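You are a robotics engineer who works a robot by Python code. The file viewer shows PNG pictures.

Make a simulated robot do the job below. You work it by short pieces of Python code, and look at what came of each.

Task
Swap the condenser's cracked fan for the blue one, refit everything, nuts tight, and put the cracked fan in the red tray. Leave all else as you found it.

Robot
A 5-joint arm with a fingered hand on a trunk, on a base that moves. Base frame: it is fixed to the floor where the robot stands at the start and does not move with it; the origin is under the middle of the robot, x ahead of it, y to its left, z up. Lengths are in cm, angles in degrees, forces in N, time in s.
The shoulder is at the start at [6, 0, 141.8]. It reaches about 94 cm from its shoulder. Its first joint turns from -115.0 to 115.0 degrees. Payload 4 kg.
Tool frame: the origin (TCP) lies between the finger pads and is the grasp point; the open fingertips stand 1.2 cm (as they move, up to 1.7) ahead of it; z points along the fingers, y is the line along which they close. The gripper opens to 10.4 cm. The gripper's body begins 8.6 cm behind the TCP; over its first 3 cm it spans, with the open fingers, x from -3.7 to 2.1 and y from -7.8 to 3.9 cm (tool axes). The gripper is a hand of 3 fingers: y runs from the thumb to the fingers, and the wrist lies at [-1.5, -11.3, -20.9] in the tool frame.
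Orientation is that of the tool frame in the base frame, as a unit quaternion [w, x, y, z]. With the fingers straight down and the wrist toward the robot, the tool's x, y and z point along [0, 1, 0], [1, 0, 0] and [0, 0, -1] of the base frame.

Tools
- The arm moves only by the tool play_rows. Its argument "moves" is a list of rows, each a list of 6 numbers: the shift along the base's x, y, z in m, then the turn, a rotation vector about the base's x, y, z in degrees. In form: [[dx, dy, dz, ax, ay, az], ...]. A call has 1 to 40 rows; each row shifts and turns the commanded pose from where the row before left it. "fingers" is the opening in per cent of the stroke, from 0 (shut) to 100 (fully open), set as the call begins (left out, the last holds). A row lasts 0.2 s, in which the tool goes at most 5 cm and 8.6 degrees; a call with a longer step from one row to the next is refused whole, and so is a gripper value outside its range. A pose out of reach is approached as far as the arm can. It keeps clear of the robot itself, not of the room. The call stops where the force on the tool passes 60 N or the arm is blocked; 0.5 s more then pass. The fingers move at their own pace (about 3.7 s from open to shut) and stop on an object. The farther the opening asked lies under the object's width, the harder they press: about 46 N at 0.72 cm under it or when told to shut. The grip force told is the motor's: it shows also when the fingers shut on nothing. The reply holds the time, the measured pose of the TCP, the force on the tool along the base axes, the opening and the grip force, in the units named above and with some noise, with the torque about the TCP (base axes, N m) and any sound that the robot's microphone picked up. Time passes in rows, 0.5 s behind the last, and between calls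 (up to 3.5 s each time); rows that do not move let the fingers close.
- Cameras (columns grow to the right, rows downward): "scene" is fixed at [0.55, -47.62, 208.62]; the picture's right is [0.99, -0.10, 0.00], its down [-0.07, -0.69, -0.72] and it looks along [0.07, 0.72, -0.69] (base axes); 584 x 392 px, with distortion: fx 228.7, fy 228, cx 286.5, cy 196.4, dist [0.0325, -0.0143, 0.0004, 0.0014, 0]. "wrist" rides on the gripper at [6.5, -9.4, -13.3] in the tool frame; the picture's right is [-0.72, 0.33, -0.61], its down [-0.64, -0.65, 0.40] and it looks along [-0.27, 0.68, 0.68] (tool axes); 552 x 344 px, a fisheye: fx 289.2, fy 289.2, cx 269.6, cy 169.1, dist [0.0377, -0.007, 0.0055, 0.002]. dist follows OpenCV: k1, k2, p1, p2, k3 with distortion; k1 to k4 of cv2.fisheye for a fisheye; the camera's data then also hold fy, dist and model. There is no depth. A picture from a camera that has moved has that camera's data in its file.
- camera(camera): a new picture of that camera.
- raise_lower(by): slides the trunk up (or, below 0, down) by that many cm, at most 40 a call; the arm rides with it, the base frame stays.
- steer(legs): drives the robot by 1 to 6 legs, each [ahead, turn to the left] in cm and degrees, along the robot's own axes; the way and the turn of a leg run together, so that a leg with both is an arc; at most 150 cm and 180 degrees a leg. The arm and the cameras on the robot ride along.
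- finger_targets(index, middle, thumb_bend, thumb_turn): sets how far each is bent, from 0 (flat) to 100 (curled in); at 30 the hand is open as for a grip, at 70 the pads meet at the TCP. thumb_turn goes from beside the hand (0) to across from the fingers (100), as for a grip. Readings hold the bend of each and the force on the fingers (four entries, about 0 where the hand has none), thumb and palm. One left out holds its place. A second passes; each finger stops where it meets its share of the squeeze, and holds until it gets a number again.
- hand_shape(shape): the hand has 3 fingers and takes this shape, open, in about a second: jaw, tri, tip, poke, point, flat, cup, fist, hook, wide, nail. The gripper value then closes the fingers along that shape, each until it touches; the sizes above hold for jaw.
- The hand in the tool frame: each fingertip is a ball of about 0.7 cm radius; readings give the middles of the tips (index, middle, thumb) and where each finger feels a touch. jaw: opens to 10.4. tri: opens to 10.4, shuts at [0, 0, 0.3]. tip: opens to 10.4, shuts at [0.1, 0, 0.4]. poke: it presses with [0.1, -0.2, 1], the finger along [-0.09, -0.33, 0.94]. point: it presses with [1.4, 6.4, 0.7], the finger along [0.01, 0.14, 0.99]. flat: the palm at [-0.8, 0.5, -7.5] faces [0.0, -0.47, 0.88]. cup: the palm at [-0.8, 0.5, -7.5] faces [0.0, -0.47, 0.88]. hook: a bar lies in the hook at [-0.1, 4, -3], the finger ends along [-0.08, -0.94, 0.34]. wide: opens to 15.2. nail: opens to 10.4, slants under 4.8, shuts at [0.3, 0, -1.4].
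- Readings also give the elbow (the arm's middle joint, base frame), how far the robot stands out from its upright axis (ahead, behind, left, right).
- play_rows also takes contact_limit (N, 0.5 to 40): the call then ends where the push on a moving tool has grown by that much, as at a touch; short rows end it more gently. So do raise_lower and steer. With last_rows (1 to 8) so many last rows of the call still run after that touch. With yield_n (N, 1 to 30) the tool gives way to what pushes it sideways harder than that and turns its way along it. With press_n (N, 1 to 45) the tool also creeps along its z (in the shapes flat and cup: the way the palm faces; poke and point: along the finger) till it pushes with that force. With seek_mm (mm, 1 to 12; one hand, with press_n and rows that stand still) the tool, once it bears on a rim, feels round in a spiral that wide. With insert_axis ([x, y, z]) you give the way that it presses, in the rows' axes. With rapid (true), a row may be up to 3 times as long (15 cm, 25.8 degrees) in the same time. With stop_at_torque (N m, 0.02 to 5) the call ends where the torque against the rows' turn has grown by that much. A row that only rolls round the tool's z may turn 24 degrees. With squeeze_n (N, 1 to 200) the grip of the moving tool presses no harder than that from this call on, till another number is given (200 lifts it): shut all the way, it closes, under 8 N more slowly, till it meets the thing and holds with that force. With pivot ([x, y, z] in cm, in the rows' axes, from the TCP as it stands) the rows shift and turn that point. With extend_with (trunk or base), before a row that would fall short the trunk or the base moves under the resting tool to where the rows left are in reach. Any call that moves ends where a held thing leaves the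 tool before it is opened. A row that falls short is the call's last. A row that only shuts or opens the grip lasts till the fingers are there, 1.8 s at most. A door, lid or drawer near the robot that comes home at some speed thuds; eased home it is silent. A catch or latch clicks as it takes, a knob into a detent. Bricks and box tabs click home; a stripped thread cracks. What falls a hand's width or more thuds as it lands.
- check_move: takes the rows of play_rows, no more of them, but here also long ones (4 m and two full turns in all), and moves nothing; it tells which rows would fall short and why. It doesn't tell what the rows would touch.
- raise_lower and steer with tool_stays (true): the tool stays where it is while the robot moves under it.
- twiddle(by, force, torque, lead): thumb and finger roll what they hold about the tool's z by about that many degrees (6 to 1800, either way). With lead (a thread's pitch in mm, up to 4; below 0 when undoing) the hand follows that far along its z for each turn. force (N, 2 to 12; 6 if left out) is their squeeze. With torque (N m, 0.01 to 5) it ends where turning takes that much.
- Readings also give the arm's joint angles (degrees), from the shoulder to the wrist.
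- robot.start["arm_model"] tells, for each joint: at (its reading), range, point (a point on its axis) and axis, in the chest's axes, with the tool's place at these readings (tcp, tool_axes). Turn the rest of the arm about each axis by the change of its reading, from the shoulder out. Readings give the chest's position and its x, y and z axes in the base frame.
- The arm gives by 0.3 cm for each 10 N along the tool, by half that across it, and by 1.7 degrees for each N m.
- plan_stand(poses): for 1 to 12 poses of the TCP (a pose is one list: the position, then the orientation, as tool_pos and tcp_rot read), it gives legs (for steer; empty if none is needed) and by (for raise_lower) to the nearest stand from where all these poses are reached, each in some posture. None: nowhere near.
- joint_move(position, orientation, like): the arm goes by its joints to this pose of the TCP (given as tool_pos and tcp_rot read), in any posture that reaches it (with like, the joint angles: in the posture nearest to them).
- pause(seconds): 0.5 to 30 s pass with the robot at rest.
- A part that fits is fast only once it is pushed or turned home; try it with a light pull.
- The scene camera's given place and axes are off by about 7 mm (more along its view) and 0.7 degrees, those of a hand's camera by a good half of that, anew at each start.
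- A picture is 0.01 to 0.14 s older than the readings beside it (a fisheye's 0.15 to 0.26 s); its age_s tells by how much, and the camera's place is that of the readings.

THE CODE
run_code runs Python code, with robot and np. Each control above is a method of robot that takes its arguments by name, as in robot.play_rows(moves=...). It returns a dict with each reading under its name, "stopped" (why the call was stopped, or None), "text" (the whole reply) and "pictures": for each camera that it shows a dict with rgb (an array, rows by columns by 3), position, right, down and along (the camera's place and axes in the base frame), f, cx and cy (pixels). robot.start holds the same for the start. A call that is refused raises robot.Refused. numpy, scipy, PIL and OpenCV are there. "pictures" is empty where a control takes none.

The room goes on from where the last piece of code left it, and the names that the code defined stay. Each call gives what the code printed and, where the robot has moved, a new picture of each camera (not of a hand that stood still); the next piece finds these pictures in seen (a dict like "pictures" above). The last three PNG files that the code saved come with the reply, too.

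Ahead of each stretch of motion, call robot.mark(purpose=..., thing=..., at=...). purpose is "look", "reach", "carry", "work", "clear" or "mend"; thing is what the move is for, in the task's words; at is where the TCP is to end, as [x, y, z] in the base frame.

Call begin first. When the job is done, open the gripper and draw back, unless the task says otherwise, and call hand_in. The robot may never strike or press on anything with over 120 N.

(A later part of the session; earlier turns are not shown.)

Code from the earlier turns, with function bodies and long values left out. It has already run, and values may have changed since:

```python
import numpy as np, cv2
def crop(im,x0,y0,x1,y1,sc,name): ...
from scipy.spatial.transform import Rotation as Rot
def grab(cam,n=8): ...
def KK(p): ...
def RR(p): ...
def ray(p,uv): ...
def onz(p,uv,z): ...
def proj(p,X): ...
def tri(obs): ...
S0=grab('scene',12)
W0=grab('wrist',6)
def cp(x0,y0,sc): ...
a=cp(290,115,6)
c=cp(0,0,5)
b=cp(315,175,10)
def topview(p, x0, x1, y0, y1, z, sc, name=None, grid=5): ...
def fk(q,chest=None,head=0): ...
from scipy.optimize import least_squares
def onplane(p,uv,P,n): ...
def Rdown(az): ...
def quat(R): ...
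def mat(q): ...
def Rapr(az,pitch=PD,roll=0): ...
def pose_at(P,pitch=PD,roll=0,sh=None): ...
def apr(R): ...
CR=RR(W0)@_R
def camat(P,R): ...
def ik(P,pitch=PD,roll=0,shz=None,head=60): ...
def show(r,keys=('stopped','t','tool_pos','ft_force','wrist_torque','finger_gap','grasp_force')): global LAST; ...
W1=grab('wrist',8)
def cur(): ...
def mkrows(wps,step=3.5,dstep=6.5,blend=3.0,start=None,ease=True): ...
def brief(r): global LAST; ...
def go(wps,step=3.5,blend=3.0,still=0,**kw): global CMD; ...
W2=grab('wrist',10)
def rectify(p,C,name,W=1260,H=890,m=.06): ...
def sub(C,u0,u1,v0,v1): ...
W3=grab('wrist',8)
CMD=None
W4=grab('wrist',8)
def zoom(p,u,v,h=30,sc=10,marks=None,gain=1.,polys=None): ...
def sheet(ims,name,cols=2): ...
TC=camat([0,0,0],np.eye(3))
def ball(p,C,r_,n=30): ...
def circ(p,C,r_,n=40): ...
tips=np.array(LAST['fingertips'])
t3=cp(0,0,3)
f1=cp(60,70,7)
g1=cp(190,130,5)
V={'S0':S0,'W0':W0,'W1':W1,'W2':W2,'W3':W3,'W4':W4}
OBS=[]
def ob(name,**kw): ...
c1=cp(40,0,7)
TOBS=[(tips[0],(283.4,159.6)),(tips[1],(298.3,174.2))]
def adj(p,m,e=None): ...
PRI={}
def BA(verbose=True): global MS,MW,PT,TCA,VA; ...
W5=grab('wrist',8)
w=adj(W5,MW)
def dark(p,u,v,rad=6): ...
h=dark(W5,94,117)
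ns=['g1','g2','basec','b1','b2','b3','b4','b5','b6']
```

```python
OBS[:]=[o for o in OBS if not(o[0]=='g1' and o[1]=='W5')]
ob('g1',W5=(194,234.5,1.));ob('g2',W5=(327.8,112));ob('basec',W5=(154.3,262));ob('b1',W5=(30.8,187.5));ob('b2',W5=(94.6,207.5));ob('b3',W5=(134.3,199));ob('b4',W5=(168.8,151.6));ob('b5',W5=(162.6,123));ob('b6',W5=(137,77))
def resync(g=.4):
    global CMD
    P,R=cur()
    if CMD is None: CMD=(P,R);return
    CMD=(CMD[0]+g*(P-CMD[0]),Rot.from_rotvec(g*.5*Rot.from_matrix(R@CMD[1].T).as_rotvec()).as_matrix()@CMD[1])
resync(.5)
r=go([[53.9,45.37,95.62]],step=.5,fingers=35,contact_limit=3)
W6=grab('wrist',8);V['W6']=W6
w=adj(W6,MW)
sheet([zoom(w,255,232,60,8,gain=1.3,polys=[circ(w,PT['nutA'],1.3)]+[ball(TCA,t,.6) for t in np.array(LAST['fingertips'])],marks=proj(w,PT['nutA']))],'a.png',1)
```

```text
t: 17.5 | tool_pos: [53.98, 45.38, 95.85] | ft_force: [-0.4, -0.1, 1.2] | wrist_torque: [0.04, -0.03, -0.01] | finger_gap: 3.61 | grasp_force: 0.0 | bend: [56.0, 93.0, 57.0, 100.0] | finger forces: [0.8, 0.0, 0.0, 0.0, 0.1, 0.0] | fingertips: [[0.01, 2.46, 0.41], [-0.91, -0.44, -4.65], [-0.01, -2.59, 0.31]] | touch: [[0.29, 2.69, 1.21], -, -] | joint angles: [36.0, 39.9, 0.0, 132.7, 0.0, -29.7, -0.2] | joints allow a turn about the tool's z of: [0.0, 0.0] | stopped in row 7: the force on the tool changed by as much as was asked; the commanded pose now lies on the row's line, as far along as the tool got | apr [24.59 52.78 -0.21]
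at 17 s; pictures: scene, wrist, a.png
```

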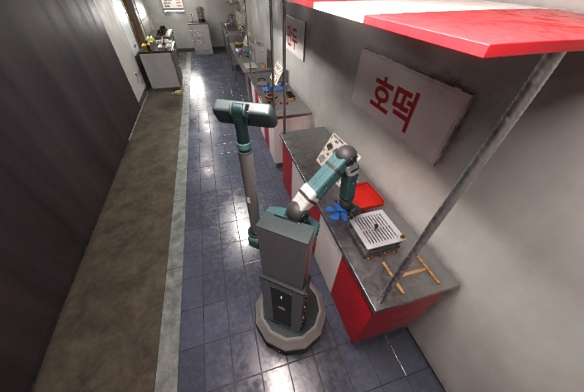

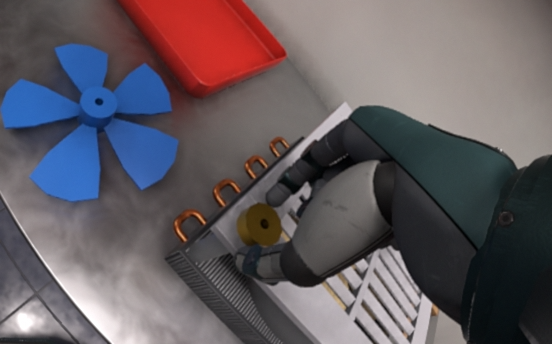

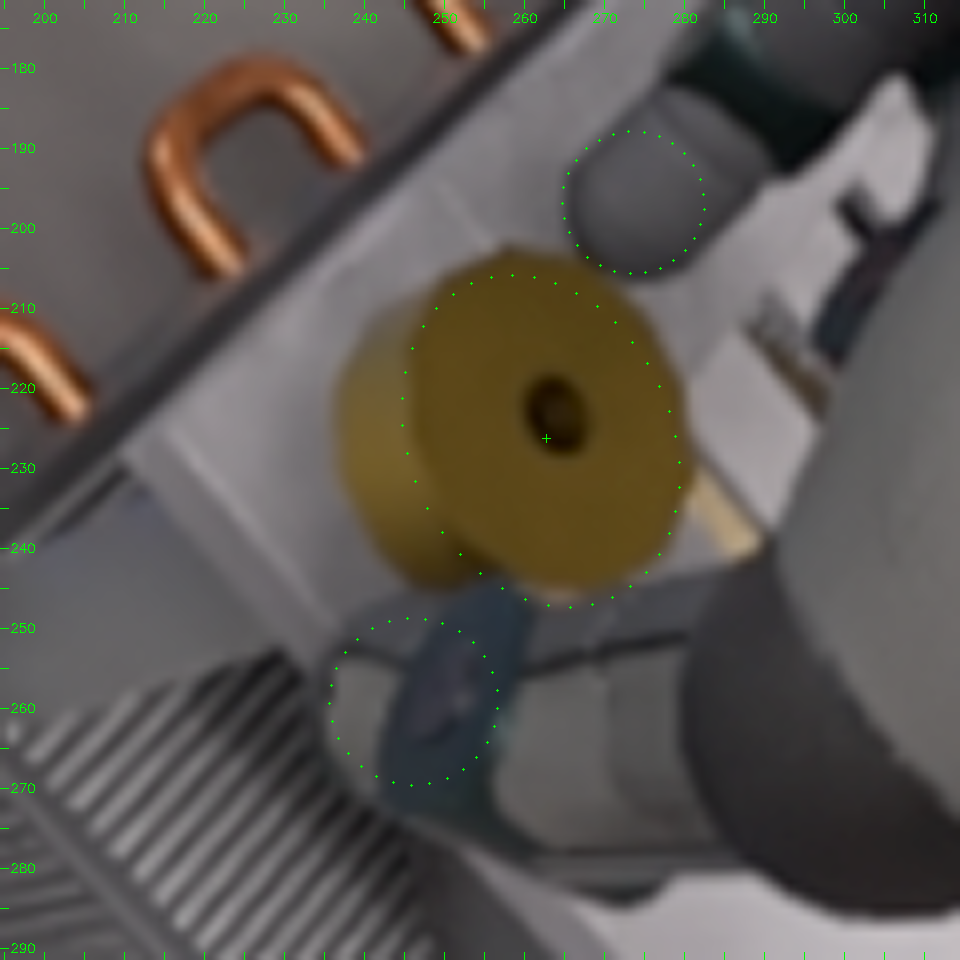

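```python
def intool(uv,z=0.):
    d=ray(TCA,uv);o=TCA['position'];return o+d*(z-o[2])/d[2]
print(intool((264,223.4)))
robot.mark(purpose='work',thing='near brass nut',at=[54,45.4,96.6])
r=robot.play_rows(moves=[[.0008,.0004,.001,0,0,0]]);brief(r)
r=robot.twiddle(by=-360,force=8,lead=-1.5);brief(r);CMD=None
W7=grab('wrist',8);w=adj(W7,MW)
h=dark(W7,264,223,7);print(h,intool(h))
sheet([zoom(W6,255,232,50,6,gain=1.3),zoom(w,255,232,50,6,gain=1.3)],'a.png',2)
```

```text
[ 0.05 -0.05  0.  ]
t: 18.2 | tool_pos: [54.08, 45.39, 95.86] | ft_force: [0.4, -0.5, 0.7] | wrist_torque: [0.04, -0.01, 0.0] | finger_gap: 3.43 | grasp_force: 0.1 | bend: [55.0, 93.0, 56.0, 100.0] | finger forces: [0.4, 0.1, 0.0, 0.0, 0.0, 0.0] | fingertips: [[-0.02, 2.49, 0.41], [-0.91, -0.44, -4.65], [-0.01, -2.59, 0.31]] | touch: [[0.32, 2.72, 1.28], -, -] | joint angles: [36.1, 39.7, 0.0, 132.6, 0.0, -29.5, -0.2] | joints allow a turn about the tool's z of: [0.0, 0.0] | apr [24.62 52.84 -0.05]
t: 20.4 | tool_pos: [54.15, 45.5, 95.8] | ft_force: [0.2, 0.1, -0.6] | mean force: [1.47, -0.34, 0.33] | wrist_torque: [0.02, 0.0, 0.02] | finger_gap: 1.86 | grasp_force: 7.3 | bend: [65.0, 100.0, 59.0, 100.0] | finger forces: [8.7, 0.0, 0.0, 0.0, 7.7, 0.1] | fingertips: [[0.15, 1.25, 0.47], [-0.87, -0.36, -5.72], [-0.01, -2.32, 0.26]] | touch: [[-0.06, 0.9, 0.51], -, [0.11, -1.78, 0.31]] | joint angles: [36.1, 39.8, 0.0, 132.4, 0.0, -29.3, -0.2] | fingers rolled: 0.0 | strokes: 0 | stopped: the wrist has no room to roll | apr [24.63 52.93 -0.16]
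(np.float64(262.094262712728), np.float64(225.4555181901559)) [ 0.11 -0.26  0.  ]
at 20 s; pictures: scene, wrist, a.png
```

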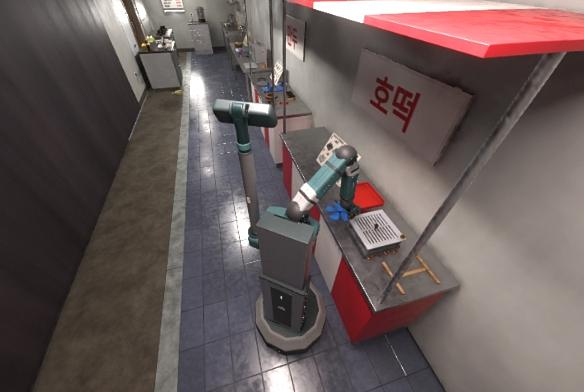

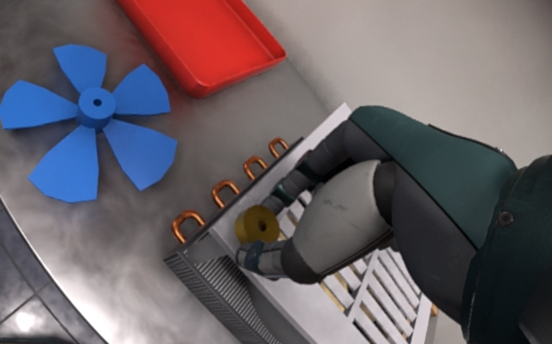

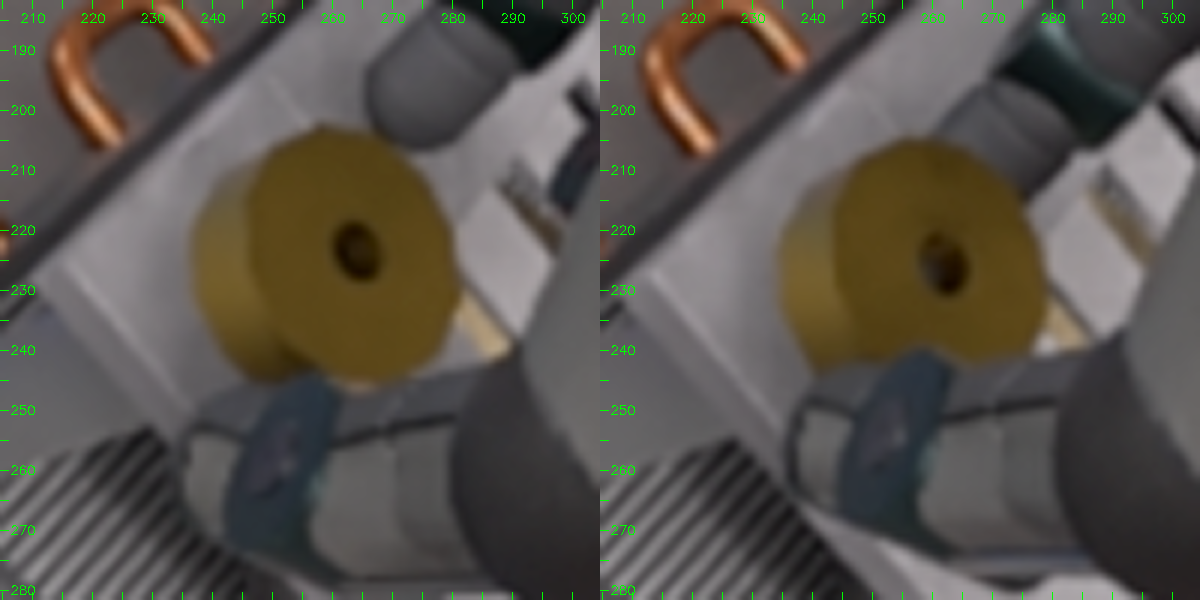

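```python
try:
    r=robot.twiddle(by=-60,force=8);brief(r)
except robot.Refused as ex: print('refused',ex)
```

```text
t: 27.3 | tool_pos: [54.12, 45.51, 95.8] | ft_force: [0.7, -0.3, -0.3] | wrist_torque: [0.0, 0.02, 0.01] | finger_gap: 2.93 | grasp_force: 0.1 | bend: [61.0, 95.0, 58.0, 100.0] | finger forces: [0.1, 0.0, 0.0, 0.0, 0.0, 0.1] | fingertips: [[0.16, 1.86, 0.4], [-0.83, -0.4, -4.97], [-0.12, -2.7, 0.28]] | joint angles: [36.1, 39.8, 0.0, 132.4, 0.0, -29.3, -0.2] | fingers rolled: -59.0 | strokes: 3 | apr [24.63 52.93 -0.16]
at 27 s; pictures: scene, wrist
```

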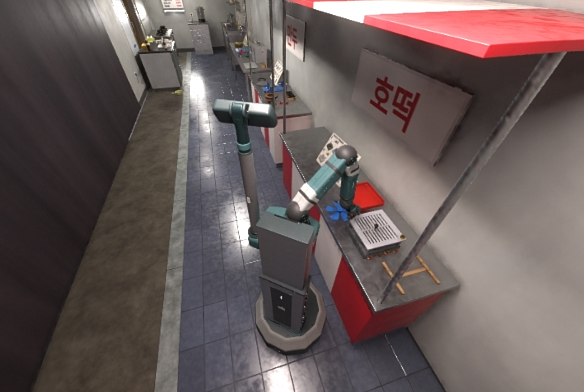

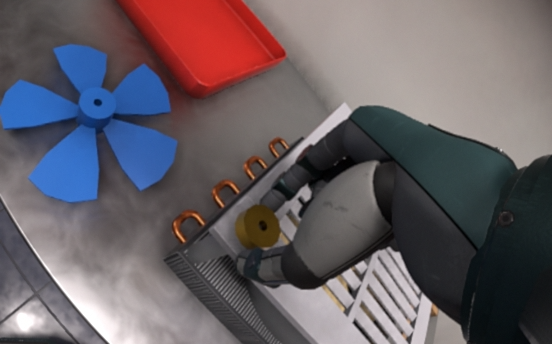

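```python
W8=grab('wrist',10)
h=dark(W8,264,223,7);print(h,intool(h),dark(W7,97,102),dark(W8,97,102))
sheet([zoom(W7,258,226,30,10,gain=1.3),zoom(W8,258,226,30,10,gain=1.3)],'a.png',2)
```

```text
(np.float64(262.66879493507884), np.float64(225.0442107522266)) [ 0.09 -0.21  0.  ] (np.float64(97.0448908039386), np.float64(102.1480905024821)) (np.float64(97.36619950535862), np.float64(102.05061830173125))
at 27 s; pictures: a.png
```

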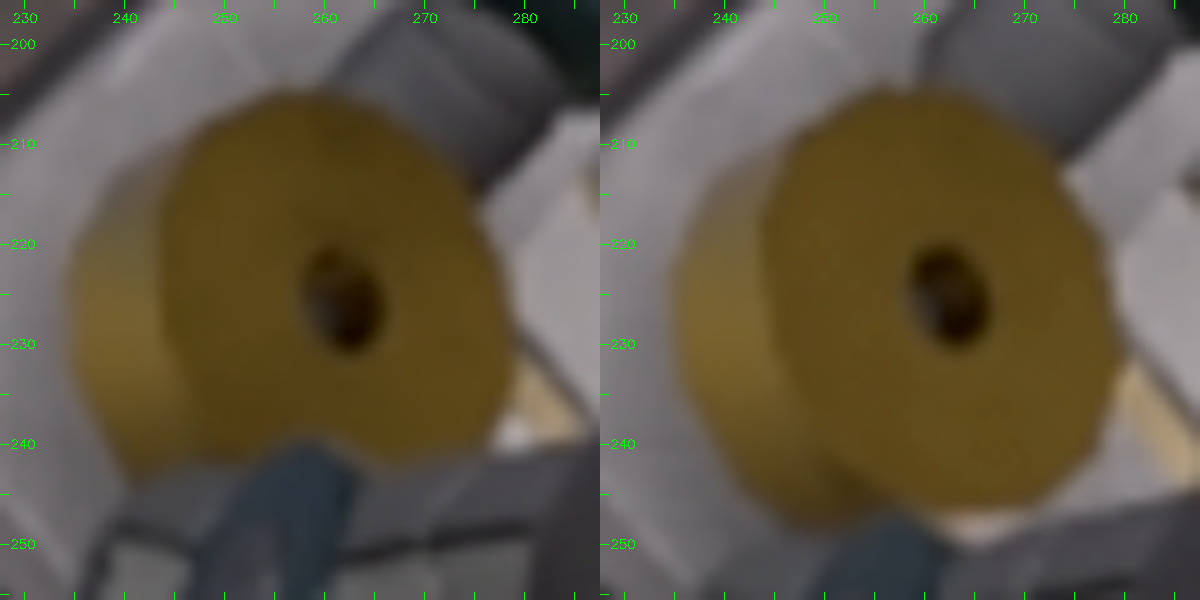

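```python
import time
from scipy.ndimage import map_coordinates as mc
def phase(p,z=-.2,R=1.33,a0=75,a1=235,h=None,chan=lambda f:f[...,2]):
    h=dark(p,264,224,7) if h is None else h
    C=intool(h,z);g=chan(p['rgb'].astype(float));A=np.radians(np.arange(a0,a1,1.5));rs=np.linspace(R-.3,R+.3,61);out=[]
    for t in A:
        uv=proj(TCA,C+np.outer(rs,[np.cos(t),np.sin(t),0]));v=mc(g,[uv[:,1],uv[:,0]],order=3);d=np.abs(np.gradient(v))**3
        out.append((d*rs).sum()/d.sum())
    out=np.array(out);M=np.stack([np.ones_like(A),np.cos(A),np.sin(A),np.cos(2*A),np.sin(2*A),np.cos(12*A),np.sin(12*A)],1)
    k=least_squares(lambda k:M@k-out,np.r_[R,np.zeros(6)],loss='cauchy',f_scale=.015).x
    return 'hole %s C %s R %.2f amp %.3f phase %.1f'%(np.round(h,2),C,np.median(out),np.hypot(k[5],k[6]),np.degrees(np.arctan2(k[6],k[5]))/12%30)
for p in(W6,W7,W8): print(phase(p))
t0=time.time()
r=robot.twiddle(by=-240,force=6);brief(r);print(time.time()-t0)
W9=grab('wrist',8);print(phase(W9),dark(W9,97,102))
sheet([zoom(W8,258,226,30,10,gain=1.3),zoom(W9,258,226,30,10,gain=1.3)],'a.png',2)
```

```text
hole [264.04 223.39] C [ 0.15 -0.19 -0.2 ] R 1.35 amp 0.022 phase 14.2
hole [262.09 225.45] C [ 0.21 -0.4  -0.2 ] R 1.33 amp 0.006 phase 10.7
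hole [262.67 225.04] C [ 0.19 -0.35 -0.2 ] R 1.34 amp 0.024 phase 8.7
t: 46.3 | tool_pos: [54.1, 45.51, 95.84] | ft_force: [-0.4, 0.0, -0.6] | mean force: [0.55, -1.25, 0.24] | wrist_torque: [0.02, 0.01, -0.04] | finger_gap: 2.87 | grasp_force: 0.1 | bend: [60.0, 93.0, 57.0, 100.0] | finger forces: [0.1, 0.0, 0.0, 0.0, 0.1, 0.0] | fingertips: [[0.07, 1.88, 0.49], [-0.91, -0.28, -4.73], [-0.08, -2.77, 0.3]] | joint angles: [36.1, 39.7, 0.0, 132.5, 0.0, -29.3, -0.2] | fingers rolled: -240.0 | strokes: 8 | apr [24.63 52.93 -0.16]
28.90071725845337
hole [262.89 224.6 ] C [ 0.18 -0.32 -0.2 ] R 1.35 amp 0.018 phase 8.0 (np.float64(97.54560010456493), np.float64(102.26699996732347))
at 46 s; pictures: scene, wrist, a.png
```

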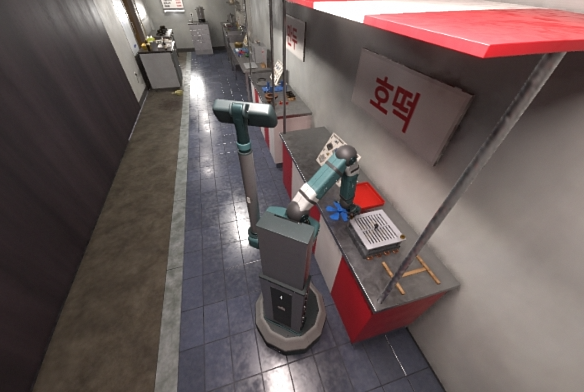

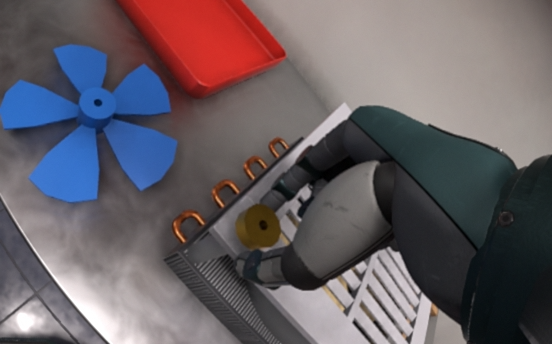

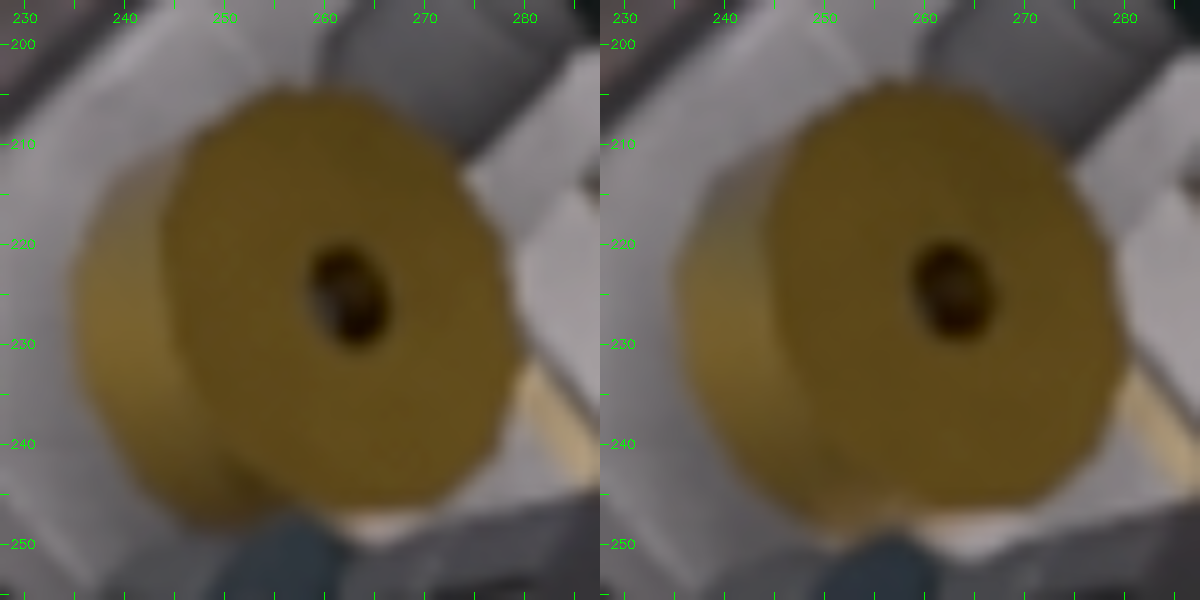

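```python
def shift(p,q,box,hp=3):
    x0,y0,x1,y1=box
    def f(im):
        g=np.log(im.astype(np.float32).mean(2)+10);return cv2.GaussianBlur(g,(0,0),.7)-cv2.GaussianBlur(g,(0,0),hp)
    A=f(p['rgb']);B=f(q['rgb']);yy,xx=np.mgrid[y0:y1,x0:x1]
    m=cv2.matchTemplate(B[max(y0-12,0):y1+12,max(x0-12,0):x1+12],A[y0:y1,x0:x1],cv2.TM_CCOEFF_NORMED);j=np.unravel_index(m.argmax(),m.shape)
    so=least_squares(lambda d:(mc(B,[yy+d[1],xx+d[0]],order=3,output=float)*d[2]-A[y0:y1,x0:x1]).ravel(),[j[1]-min(12,x0)+.01,j[0]-min(12,y0)+.01,1],diff_step=1e-3)
    return so.x[:2]
for p,q in((W6,W7),(W7,W8),(W8,W9)):
    print([shift(p,q,bx) for bx in[(208,176,242,208),(170,205,210,245),(325,280,380,330),(255,216,271,234),(230,205,243,242),(245,200,282,215)]])
sheet([zoom(p,258,226,30,10,gain=1.6) for p in(W6,W7,W8,W9)],'a.png',2)
```

```text
[array([-1.28,  0.97]), array([-1.45,  1.11]), array([-1.29,  1.61]), array([-1.83,  2.05]), array([-2.24,  1.9 ]), array([ -1.3 , -10.58])]
[array([ 0.21, -0.1 ]), array([ 0.29, -0.13]), array([ 0.33, -0.08]), array([ 0.62, -0.4 ]), array([ 0.44, -0.31]), array([-2.79, -0.93])]
[array([-0.05,  0.01]), array([ 0.01, -0.06]), array([-0.2 ,  0.04]), array([ 0.1 , -0.41]), array([ 0.44, -0.47]), array([ 0.45, -0.46])]
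at 46 s; pictures: a.png
```

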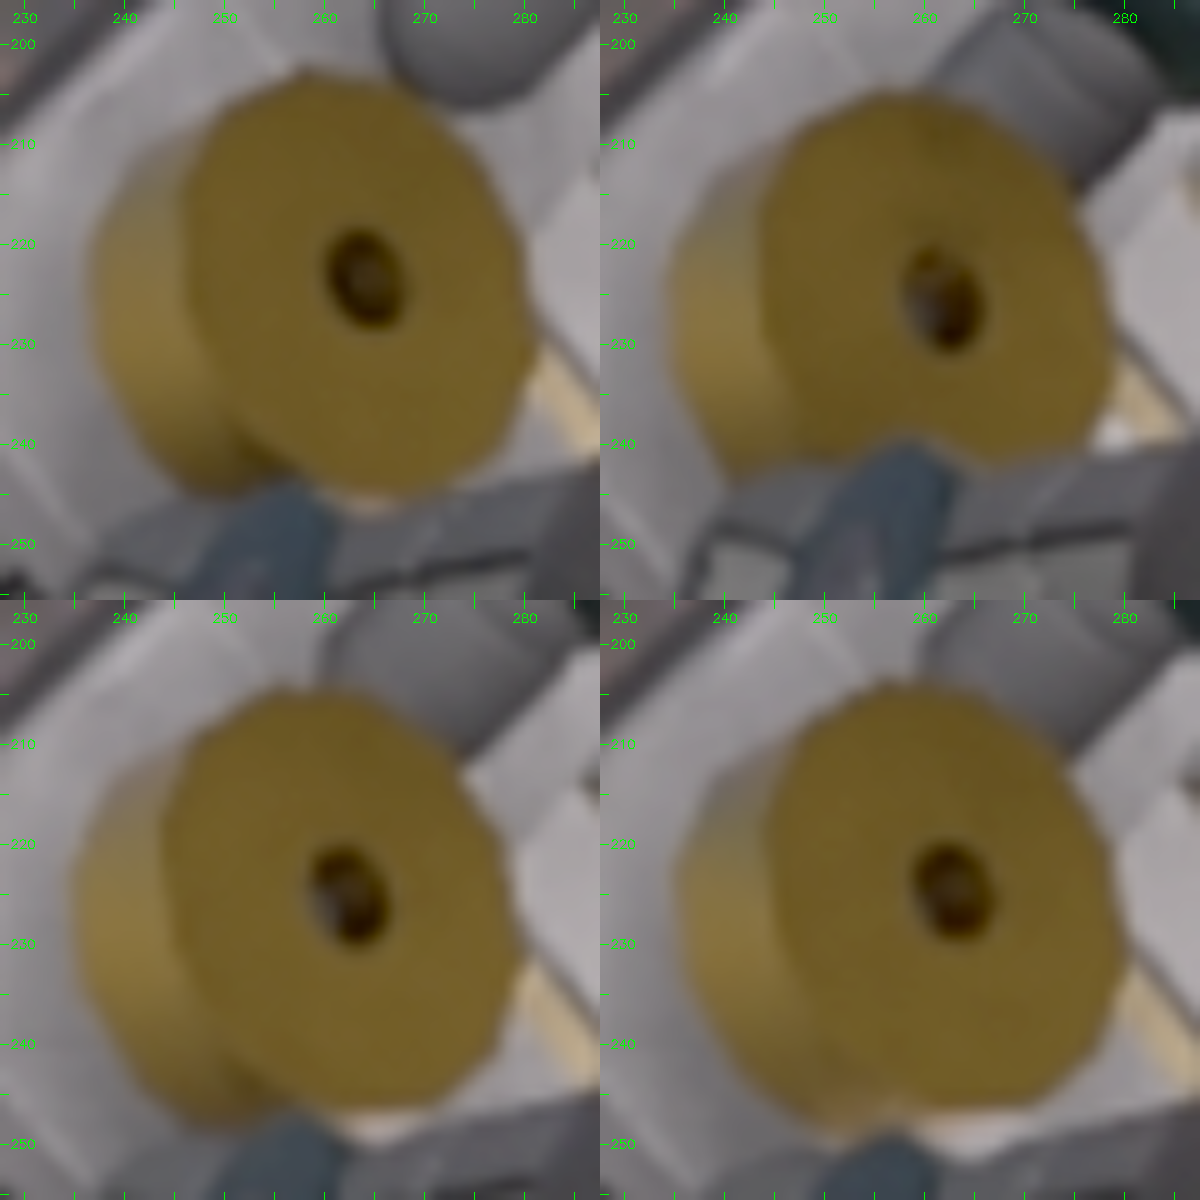

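```python
print('px per mm rise',proj(TCA,[.19,-.35,-.3])-proj(TCA,[.19,-.35,-.2]))
r=robot.twiddle(by=-360,force=6);brief(r)
W10=grab('wrist',8);print(phase(W10))
BX=[(208,176,242,208),(325,280,380,330),(255,216,271,234),(230,205,243,242),(245,200,282,215)]
print([shift(W9,W10,bx) for bx in BX])
sheet([zoom(p,258,226,30,10,gain=1.6) for p in(W9,W10)],'a.png',2)
```

```text
px per mm rise [[ 0.99 -0.44]]
t: 72.9 | tool_pos: [54.1, 45.49, 95.84] | ft_force: [0.4, 0.4, -0.5] | mean force: [0.23, -0.94, 0.1] | wrist_torque: [0.0, -0.01, -0.01] | finger_gap: 2.83 | grasp_force: 0.2 | bend: [60.0, 95.0, 56.0, 100.0] | finger forces: [0.0, 0.0, 0.0, 0.0, 0.1, 0.1] | fingertips: [[-0.01, 1.96, 0.41], [-0.77, -0.32, -4.96], [-0.21, -2.7, 0.34]] | joint angles: [36.1, 39.7, 0.0, 132.5, 0.0, -29.3, -0.2] | fingers rolled: -358.0 | strokes: 12 | apr [24.54 52.93 -0.16]
hole [264.23 224.02] C [ 0.12 -0.22 -0.2 ] R 1.36 amp 0.007 phase 20.0
[array([-0.01, -0.18]), array([-0.04, -0.26]), array([ 1.34, -0.51]), array([ 1.13, -1.1 ]), array([ 0.73, -0.72])]
at 73 s; pictures: scene, wrist, a.png
```

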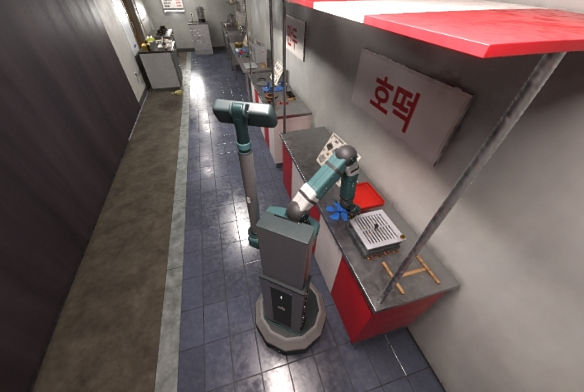

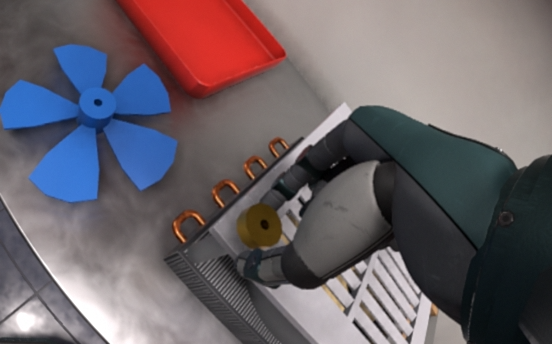

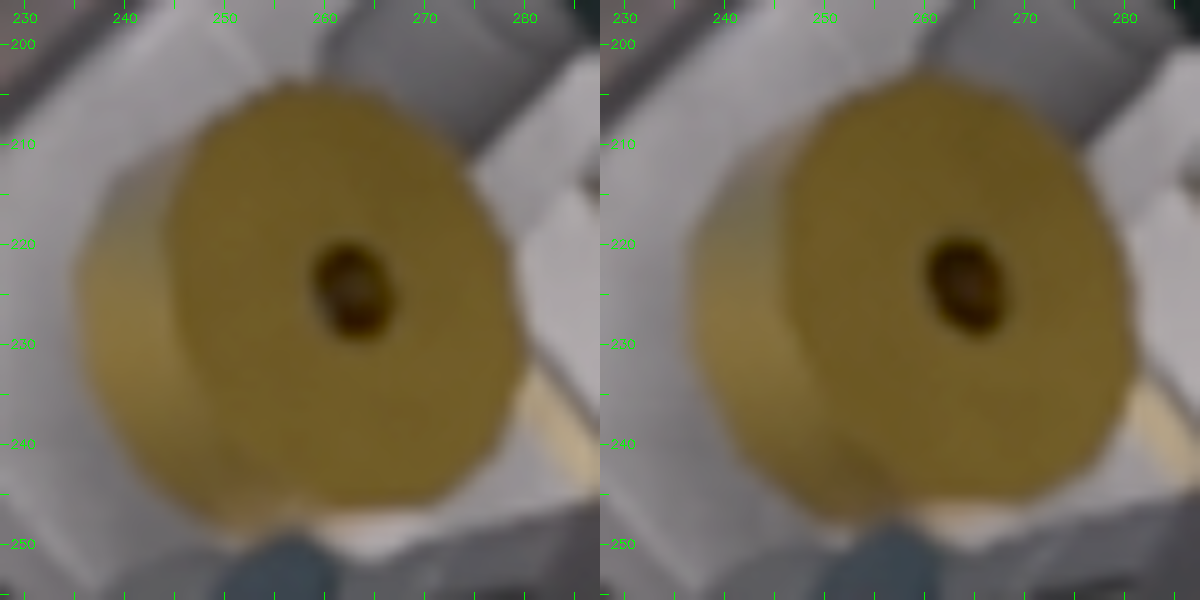

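```python
r=robot.twiddle(by=-720,force=6,lead=-1.0);brief(r)
```

```text
t: 74.7 | tool_pos: [54.11, 45.45, 95.81] | ft_force: [0.8, -2.9, -1.3] | mean force: [0.1, -1.36, 0.09] | wrist_torque: [0.02, 0.0, 0.0] | finger_gap: 2.08 | grasp_force: 6.0 | bend: [64.0, 98.0, 59.0, 100.0] | finger forces: [4.4, 0.0, 0.1, 0.0, 5.0, 0.0] | fingertips: [[0.12, 1.39, 0.44], [-0.98, -0.31, -5.5], [-0.03, -2.32, 0.33]] | touch: [[0.24, 0.99, 0.51], -, [0.25, -1.82, 0.26]] | joint angles: [36.1, 39.7, 0.0, 132.5, 0.0, -29.3, -0.2] | fingers rolled: 0.0 | strokes: 0 | stopped: the wrist has no room to roll | apr [24.54 52.93 -0.16]
at 75 s; pictures: scene, wrist
```

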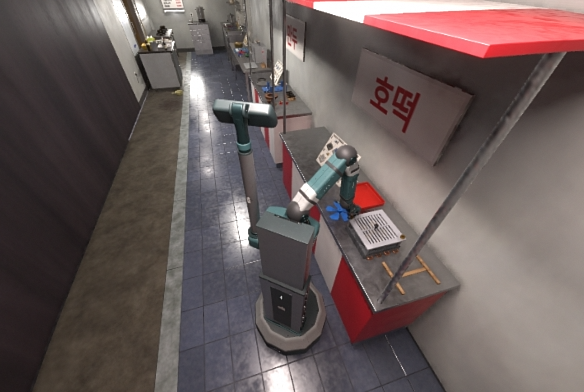

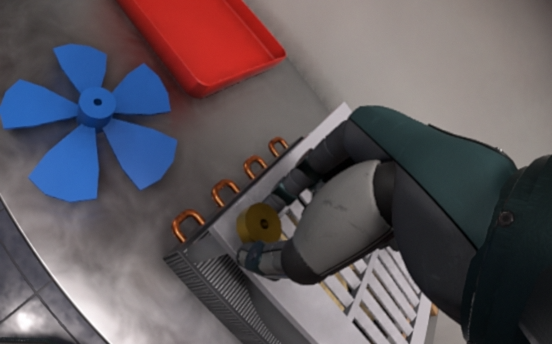

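```python
Wa=grab('wrist',4)
r=robot.play_rows(moves=[[0,0,.001,0,0,0]]*2+[[0]*6]*3);brief(r)
Wb=grab('wrist',4);print(phase(Wa));print(phase(Wb));print([shift(Wa,Wb,bx) for bx in BX])
```

```text
t: 76.4 | tool_pos: [55.58, 45.93, 96.15] | ft_force: [14.1, 4.8, -3.7] | mean force: [18.17, 1.63, -3.81] | wrist_torque: [-0.02, 0.0, -0.05] | finger_gap: 0.53 | grasp_force: 46.1 | bend: [74.0, 100.0, 71.0, 100.0] | finger forces: [17.5, 0.0, 0.0, 0.0, 0.0, 0.0] | fingertips: [[0.27, -0.31, -0.05], [-0.88, -0.04, -5.81], [-0.55, 0.92, -0.79]] | touch: [[0.35, -0.47, -0.3], -, -] | joint angles: [36.3, 39.8, 0.0, 131.0, 0.0, -29.0, -0.2] | joints allow a turn about the tool's z of: [0.0, 0.0] | stopped in row 5: the held thing left the tool; the commanded pose is now the measured one | apr [24.44 52.01 -0.08]
hole [263.8  223.43] C [ 0.16 -0.21 -0.2 ] R 1.36 amp 0.024 phase 13.3
hole [270.06 225.47] C [-0.28 -0.03 -0.2 ] R 1.26 amp 0.062 phase 18.1
[array([-10.36,  12.04]), array([ 0.3 , -2.67]), array([2.98, 3.16]), array([-5.86, 12.69]), array([11.46, -0.75])]
at 76 s; pictures: scene, wrist
```

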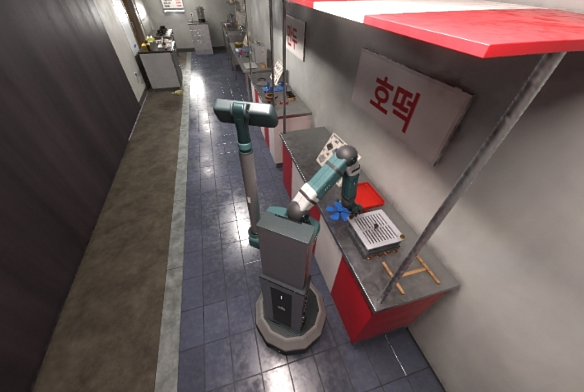

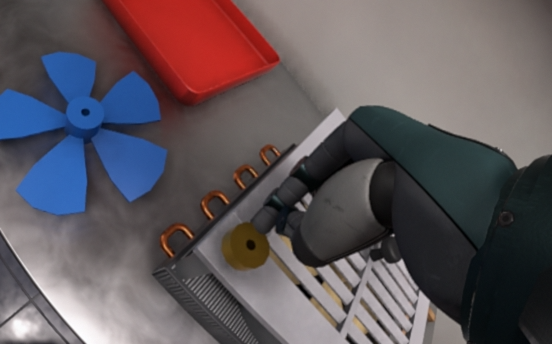

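```python
robot.mark(purpose='mend',thing='near brass nut',at=[53.8,45.4,96.1])
CMD=None
r=go([[55.9,46.1,96.6],[55.6,46,98.0]],step=.5,blend=.4,fingers=12,squeeze_n=6)
r=go([[53.8,45.45,98.0]],step=.5,fingers=42)
W11=grab('wrist',8);w=adj(W11,MW)
sheet([zoom(w,255,232,60,8,gain=1.3,polys=[circ(w,PT['nutA']+[0,0,.4],1.35)],marks=proj(w,[PT['g1'],PT['nutA']]))],'a.png',1)
print(proj(w,[PT['g2'],PT['basec'],PT['hub']]))
```

```text
t: 77.9 | tool_pos: [54.9, 45.78, 98.04] | ft_force: [0.2, -0.2, 0.4] | wrist_torque: [0.0, -0.01, 0.0] | finger_gap: 1.71 | grasp_force: 0.1 | bend: [65.0, 93.0, 64.0, 100.0] | finger forces: [0.1, 0.0, 0.0, 0.0, 0.1, 0.0] | fingertips: [[0.09, 1.29, 0.26], [-0.86, -0.32, -4.75], [-0.14, -1.59, 0.29]] | joint angles: [36.1, 36.0, 0.0, 132.1, 0.0, -25.0, 0.1] | joints allow a turn about the tool's z of: [0.0, 0.0] | apr [24.63 53.25 -0.04]
  err [-0.7  -0.22  0.04]
t: 79.3 | tool_pos: [52.99, 45.14, 98.04] | ft_force: [0.0, 0.5, 0.8] | wrist_torque: [-0.04, 0.03, 0.02] | finger_gap: 4.31 | grasp_force: 0.1 | bend: [53.0, 93.0, 54.0, 100.0] | finger forces: [0.0, 0.0, 0.0, 0.0, 0.0, 0.1] | fingertips: [[0.0, 2.89, 0.45], [-0.86, -0.32, -4.75], [0.0, -2.97, 0.29]] | joint angles: [35.7, 35.0, 0.0, 135.5, 0.0, -27.4, -0.1] | joints allow a turn about the tool's z of: [0.0, 0.0] | apr [24.84 53.09 -0.1 ]
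  err [-0.81 -0.31  0.04]
[[334.93 108.55]
 [165.12 254.86]
 [103.92 110.73]]
at 79 s; pictures: scene, wrist, a.png
```

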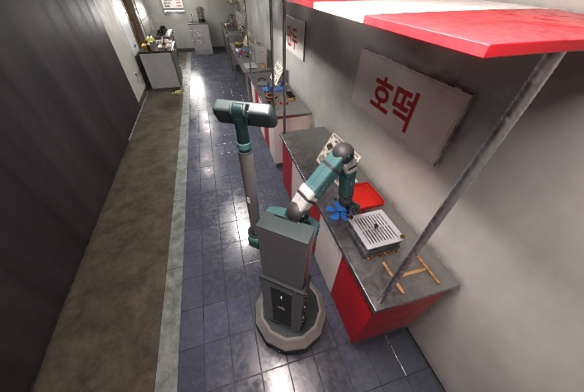

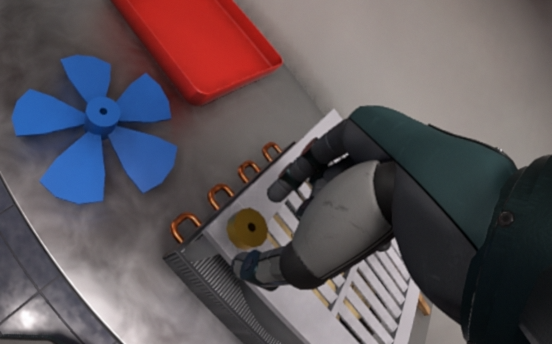

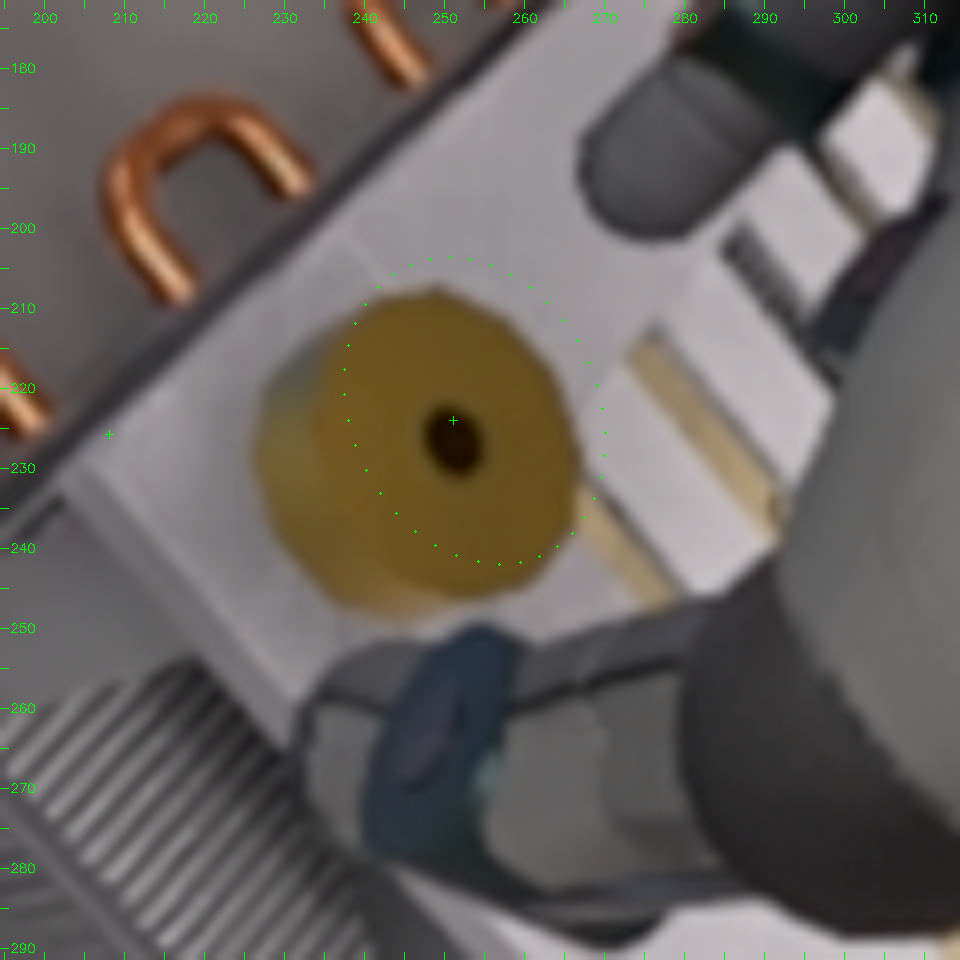

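```python
ns=['g1','g2','basec','b1','b2','b3','b4','b5','b6']
sheet([zoom(w,*proj(w,PT[n])[0],15,12,marks=proj(w,PT[n])) for n in ns],'a.png',3)
h=dark(W11,251,227,6);print(h,dark(W11,103,110))
for z in(96.0,96.15,96.3): print(onz(w,h,z))
w=adj(W10,MW);print(onz(w,(264.23,224.02),96.2))
w=adj(W6,MW);print(onz(w,(264.04,223.39),96.0))
print(onz(VA['W5'],(237.6,234.5),96.0))
```

```text
(np.float64(251.32411972707803), np.float64(226.79381443298968)) (np.float64(102.91739996518845), np.float64(110.80519078654726))
[53.58 45.25 96.  ]
[53.46 45.26 96.15]
[53.35 45.28 96.3 ]
[53.95 45.51 96.2 ]
[53.87 45.51 96.  ]
[53.7 45.4 96. ]
at 79 s; pictures: a.png
```

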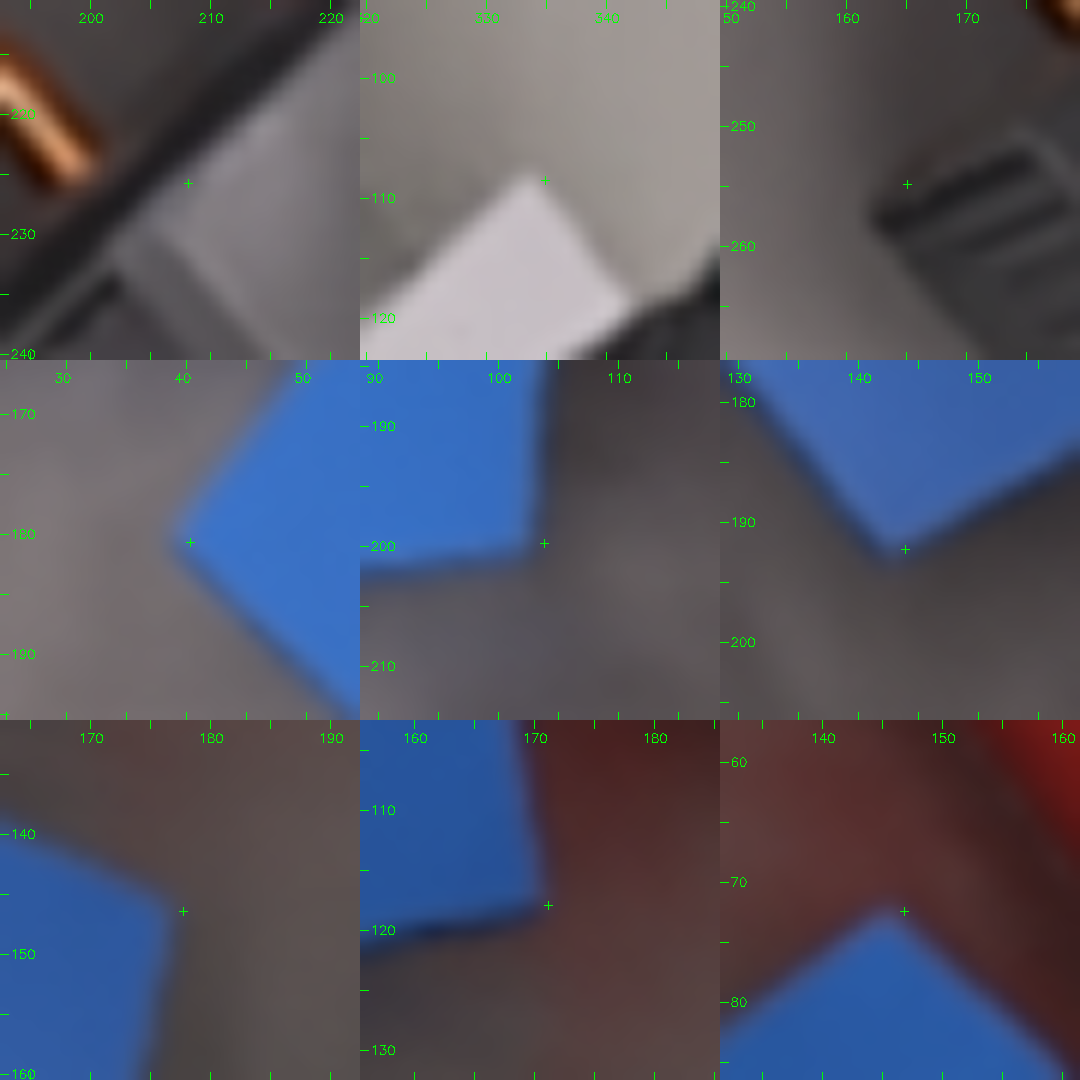

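```python
CMD=(CMD[0]+[-.76,-.27,.04],mat(LAST['tcp_rot']))
r=go([[53.58,45.3,97.2],[53.58,45.3,96.0]],step=.6,blend=.5,fingers=35)
Wa=grab('wrist',6);print(phase(Wa,z=-.2))
robot.mark(purpose='work',thing='near brass nut',at=[53.6,45.3,96.2])
r=robot.twiddle(by=-360,force=6);brief(r)
Wb=grab('wrist',6);print(phase(Wb));print([shift(Wa,Wb,bx) for bx in BX])
sheet([zoom(p,258,226,30,10,gain=1.6) for p in(Wa,Wb)],'a.png',2)
```

```text
t: 80.7 | tool_pos: [53.69, 45.33, 96.07] | ft_force: [0.7, -0.2, 0.8] | wrist_torque: [0.01, 0.03, -0.02] | finger_gap: 3.44 | grasp_force: 0.1 | bend: [55.0, 93.0, 57.0, 100.0] | finger forces: [0.1, 0.1, 0.0, 0.0, 0.0, 0.0] | fingertips: [[-0.1, 2.47, 0.47], [-0.86, -0.46, -4.79], [0.0, -2.67, 0.32]] | joint angles: [35.9, 39.2, 0.0, 133.4, 0.0, -29.4, -0.2] | joints allow a turn about the tool's z of: [0.0, 0.0] | apr [24.84 53.09 -0.1 ]
  err [0.11 0.03 0.07]
hole [263.94 222.77] C [ 0.17 -0.16 -0.2 ] R 1.34 amp 0.007 phase 27.3
t: 107.4 | tool_pos: [53.68, 45.32, 96.09] | ft_force: [-1.1, 0.4, -0.6] | mean force: [-0.32, -0.33, 0.08] | wrist_torque: [-0.04, -0.03, -0.05] | finger_gap: 2.66 | grasp_force: 0.1 | bend: [59.0, 95.0, 58.0, 100.0] | finger forces: [0.0, 0.0, 0.0, 0.0, 0.1, 0.0] | fingertips: [[0.08, 1.96, 0.5], [-0.78, -0.3, -5.04], [0.01, -2.4, 0.31]] | joint angles: [35.9, 39.1, 0.0, 133.4, 0.0, -29.4, -0.2] | fingers rolled: -359.0 | strokes: 12 | apr [24.84 53.09 -0.1 ]
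hole [266.49 221.41] C [ 0.05  0.04 -0.2 ] R 1.34 amp 0.021 phase 22.1
[array([ 0.66, -0.54]), array([ 1.17, -0.4 ]), array([ 2.51, -1.31]), array([ 1.99, -1.78]), array([ 2.93, -0.61])]
at 107 s; pictures: scene, wrist, a.png
```

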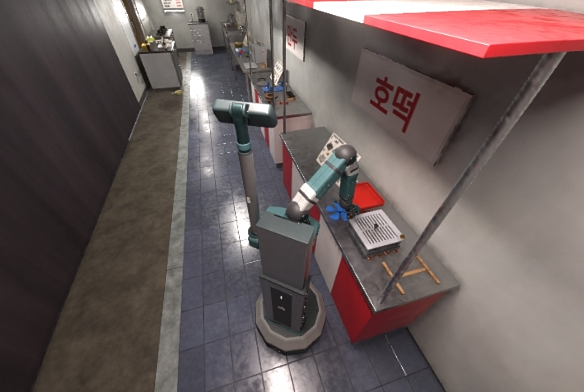

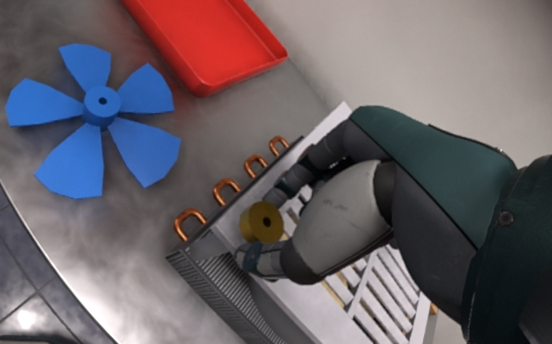

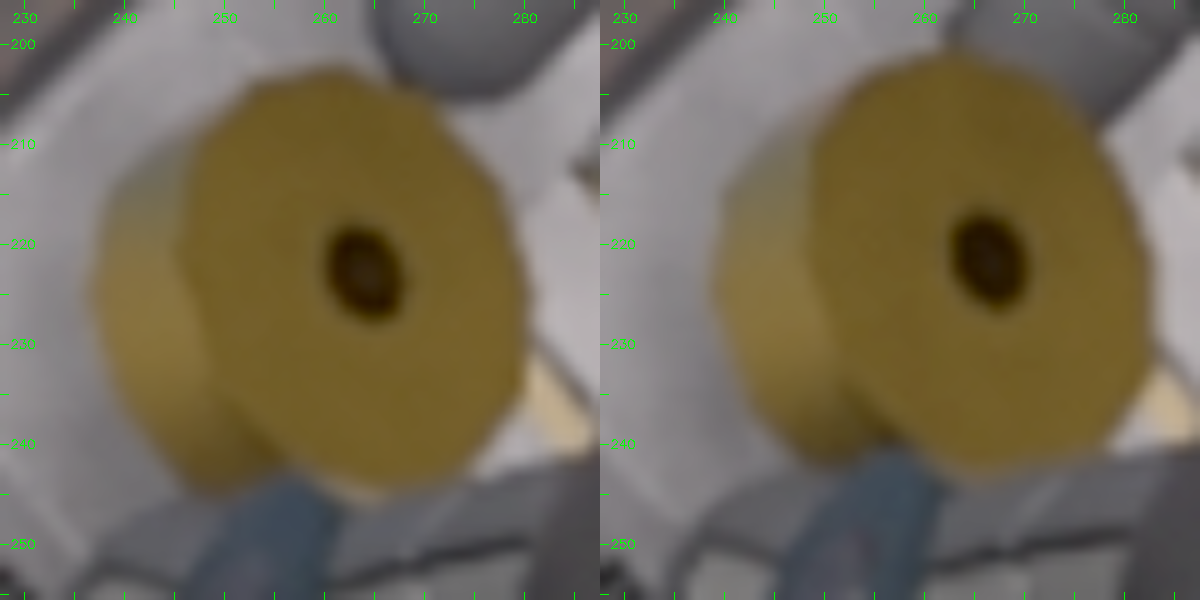

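```python
Z6=[0]*6
def pinch(f=5,n=2):
    r=robot.play_rows(moves=[Z6]*n,fingers=0,squeeze_n=f);brief(r);return r
def rel(d,n=1,still=0,**kw):
    global CMD
    r=robot.play_rows(moves=[list(np.array(d)/100/n)+[0,0,0]]*n+[Z6]*still,**kw);brief(r)
    CMD=(CMD[0]+np.array(d),CMD[1]) if (CMD is not None and r['stopped'] is None) else None
    return r
pinch()
Wa=grab('wrist',4)
rel([0,0,.15],1,3)
Wb=grab('wrist',4);print(phase(Wb));print([shift(Wa,Wb,bx) for bx in BX])
```

```text
t: 108.7 | tool_pos: [53.7, 45.34, 96.07] | ft_force: [0.5, -1.1, 0.1] | mean force: [0.76, -0.21, 0.08] | wrist_torque: [0.02, 0.02, 0.03] | finger_gap: 1.87 | grasp_force: 5.5 | bend: [61.0, 97.0, 61.0, 100.0] | finger forces: [6.2, 0.1, 0.1, 0.1, 5.3, 0.0] | fingertips: [[0.0, 1.71, 0.47], [-0.88, -0.35, -5.33], [0.03, -2.03, 0.3]] | touch: [[-0.02, 1.15, 0.46], -, [0.04, -1.5, 0.27]] | joint angles: [35.9, 39.1, 0.0, 133.4, 0.0, -29.4, -0.3] | joints allow a turn about the tool's z of: [0.0, 0.0] | apr [24.71 53.03 -0.26]
t: 109.6 | tool_pos: [53.71, 45.35, 96.12] | ft_force: [-0.2, -1.5, -0.7] | mean force: [0.52, -0.89, -1.84] | wrist_torque: [0.0, 0.0, 0.0] | finger_gap: 1.87 | grasp_force: 5.4 | bend: [61.0, 99.0, 61.0, 100.0] | finger forces: [5.4, 0.1, 0.1, 0.0, 5.5, 0.1] | fingertips: [[0.0, 1.71, 0.47], [-0.87, -0.33, -5.62], [0.03, -2.03, 0.3]] | touch: [[-0.06, 1.17, 0.52], -, [0.08, -1.48, 0.24]] | joint angles: [35.9, 39.1, 0.0, 133.4, 0.0, -29.3, -0.3] | joints allow a turn about the tool's z of: [0.0, 0.0] | apr [24.84 53.09 -0.1 ]
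hole [266.16 221.99] C [ 0.06 -0.01 -0.2 ] R 1.34 amp 0.020 phase 23.7
[array([-0.2,  0.2]), array([-0.38,  0.22]), array([-0.42,  0.22]), array([-0.39,  0.45]), array([-0.27,  0.33])]
at 110 s; pictures: scene, wrist
```

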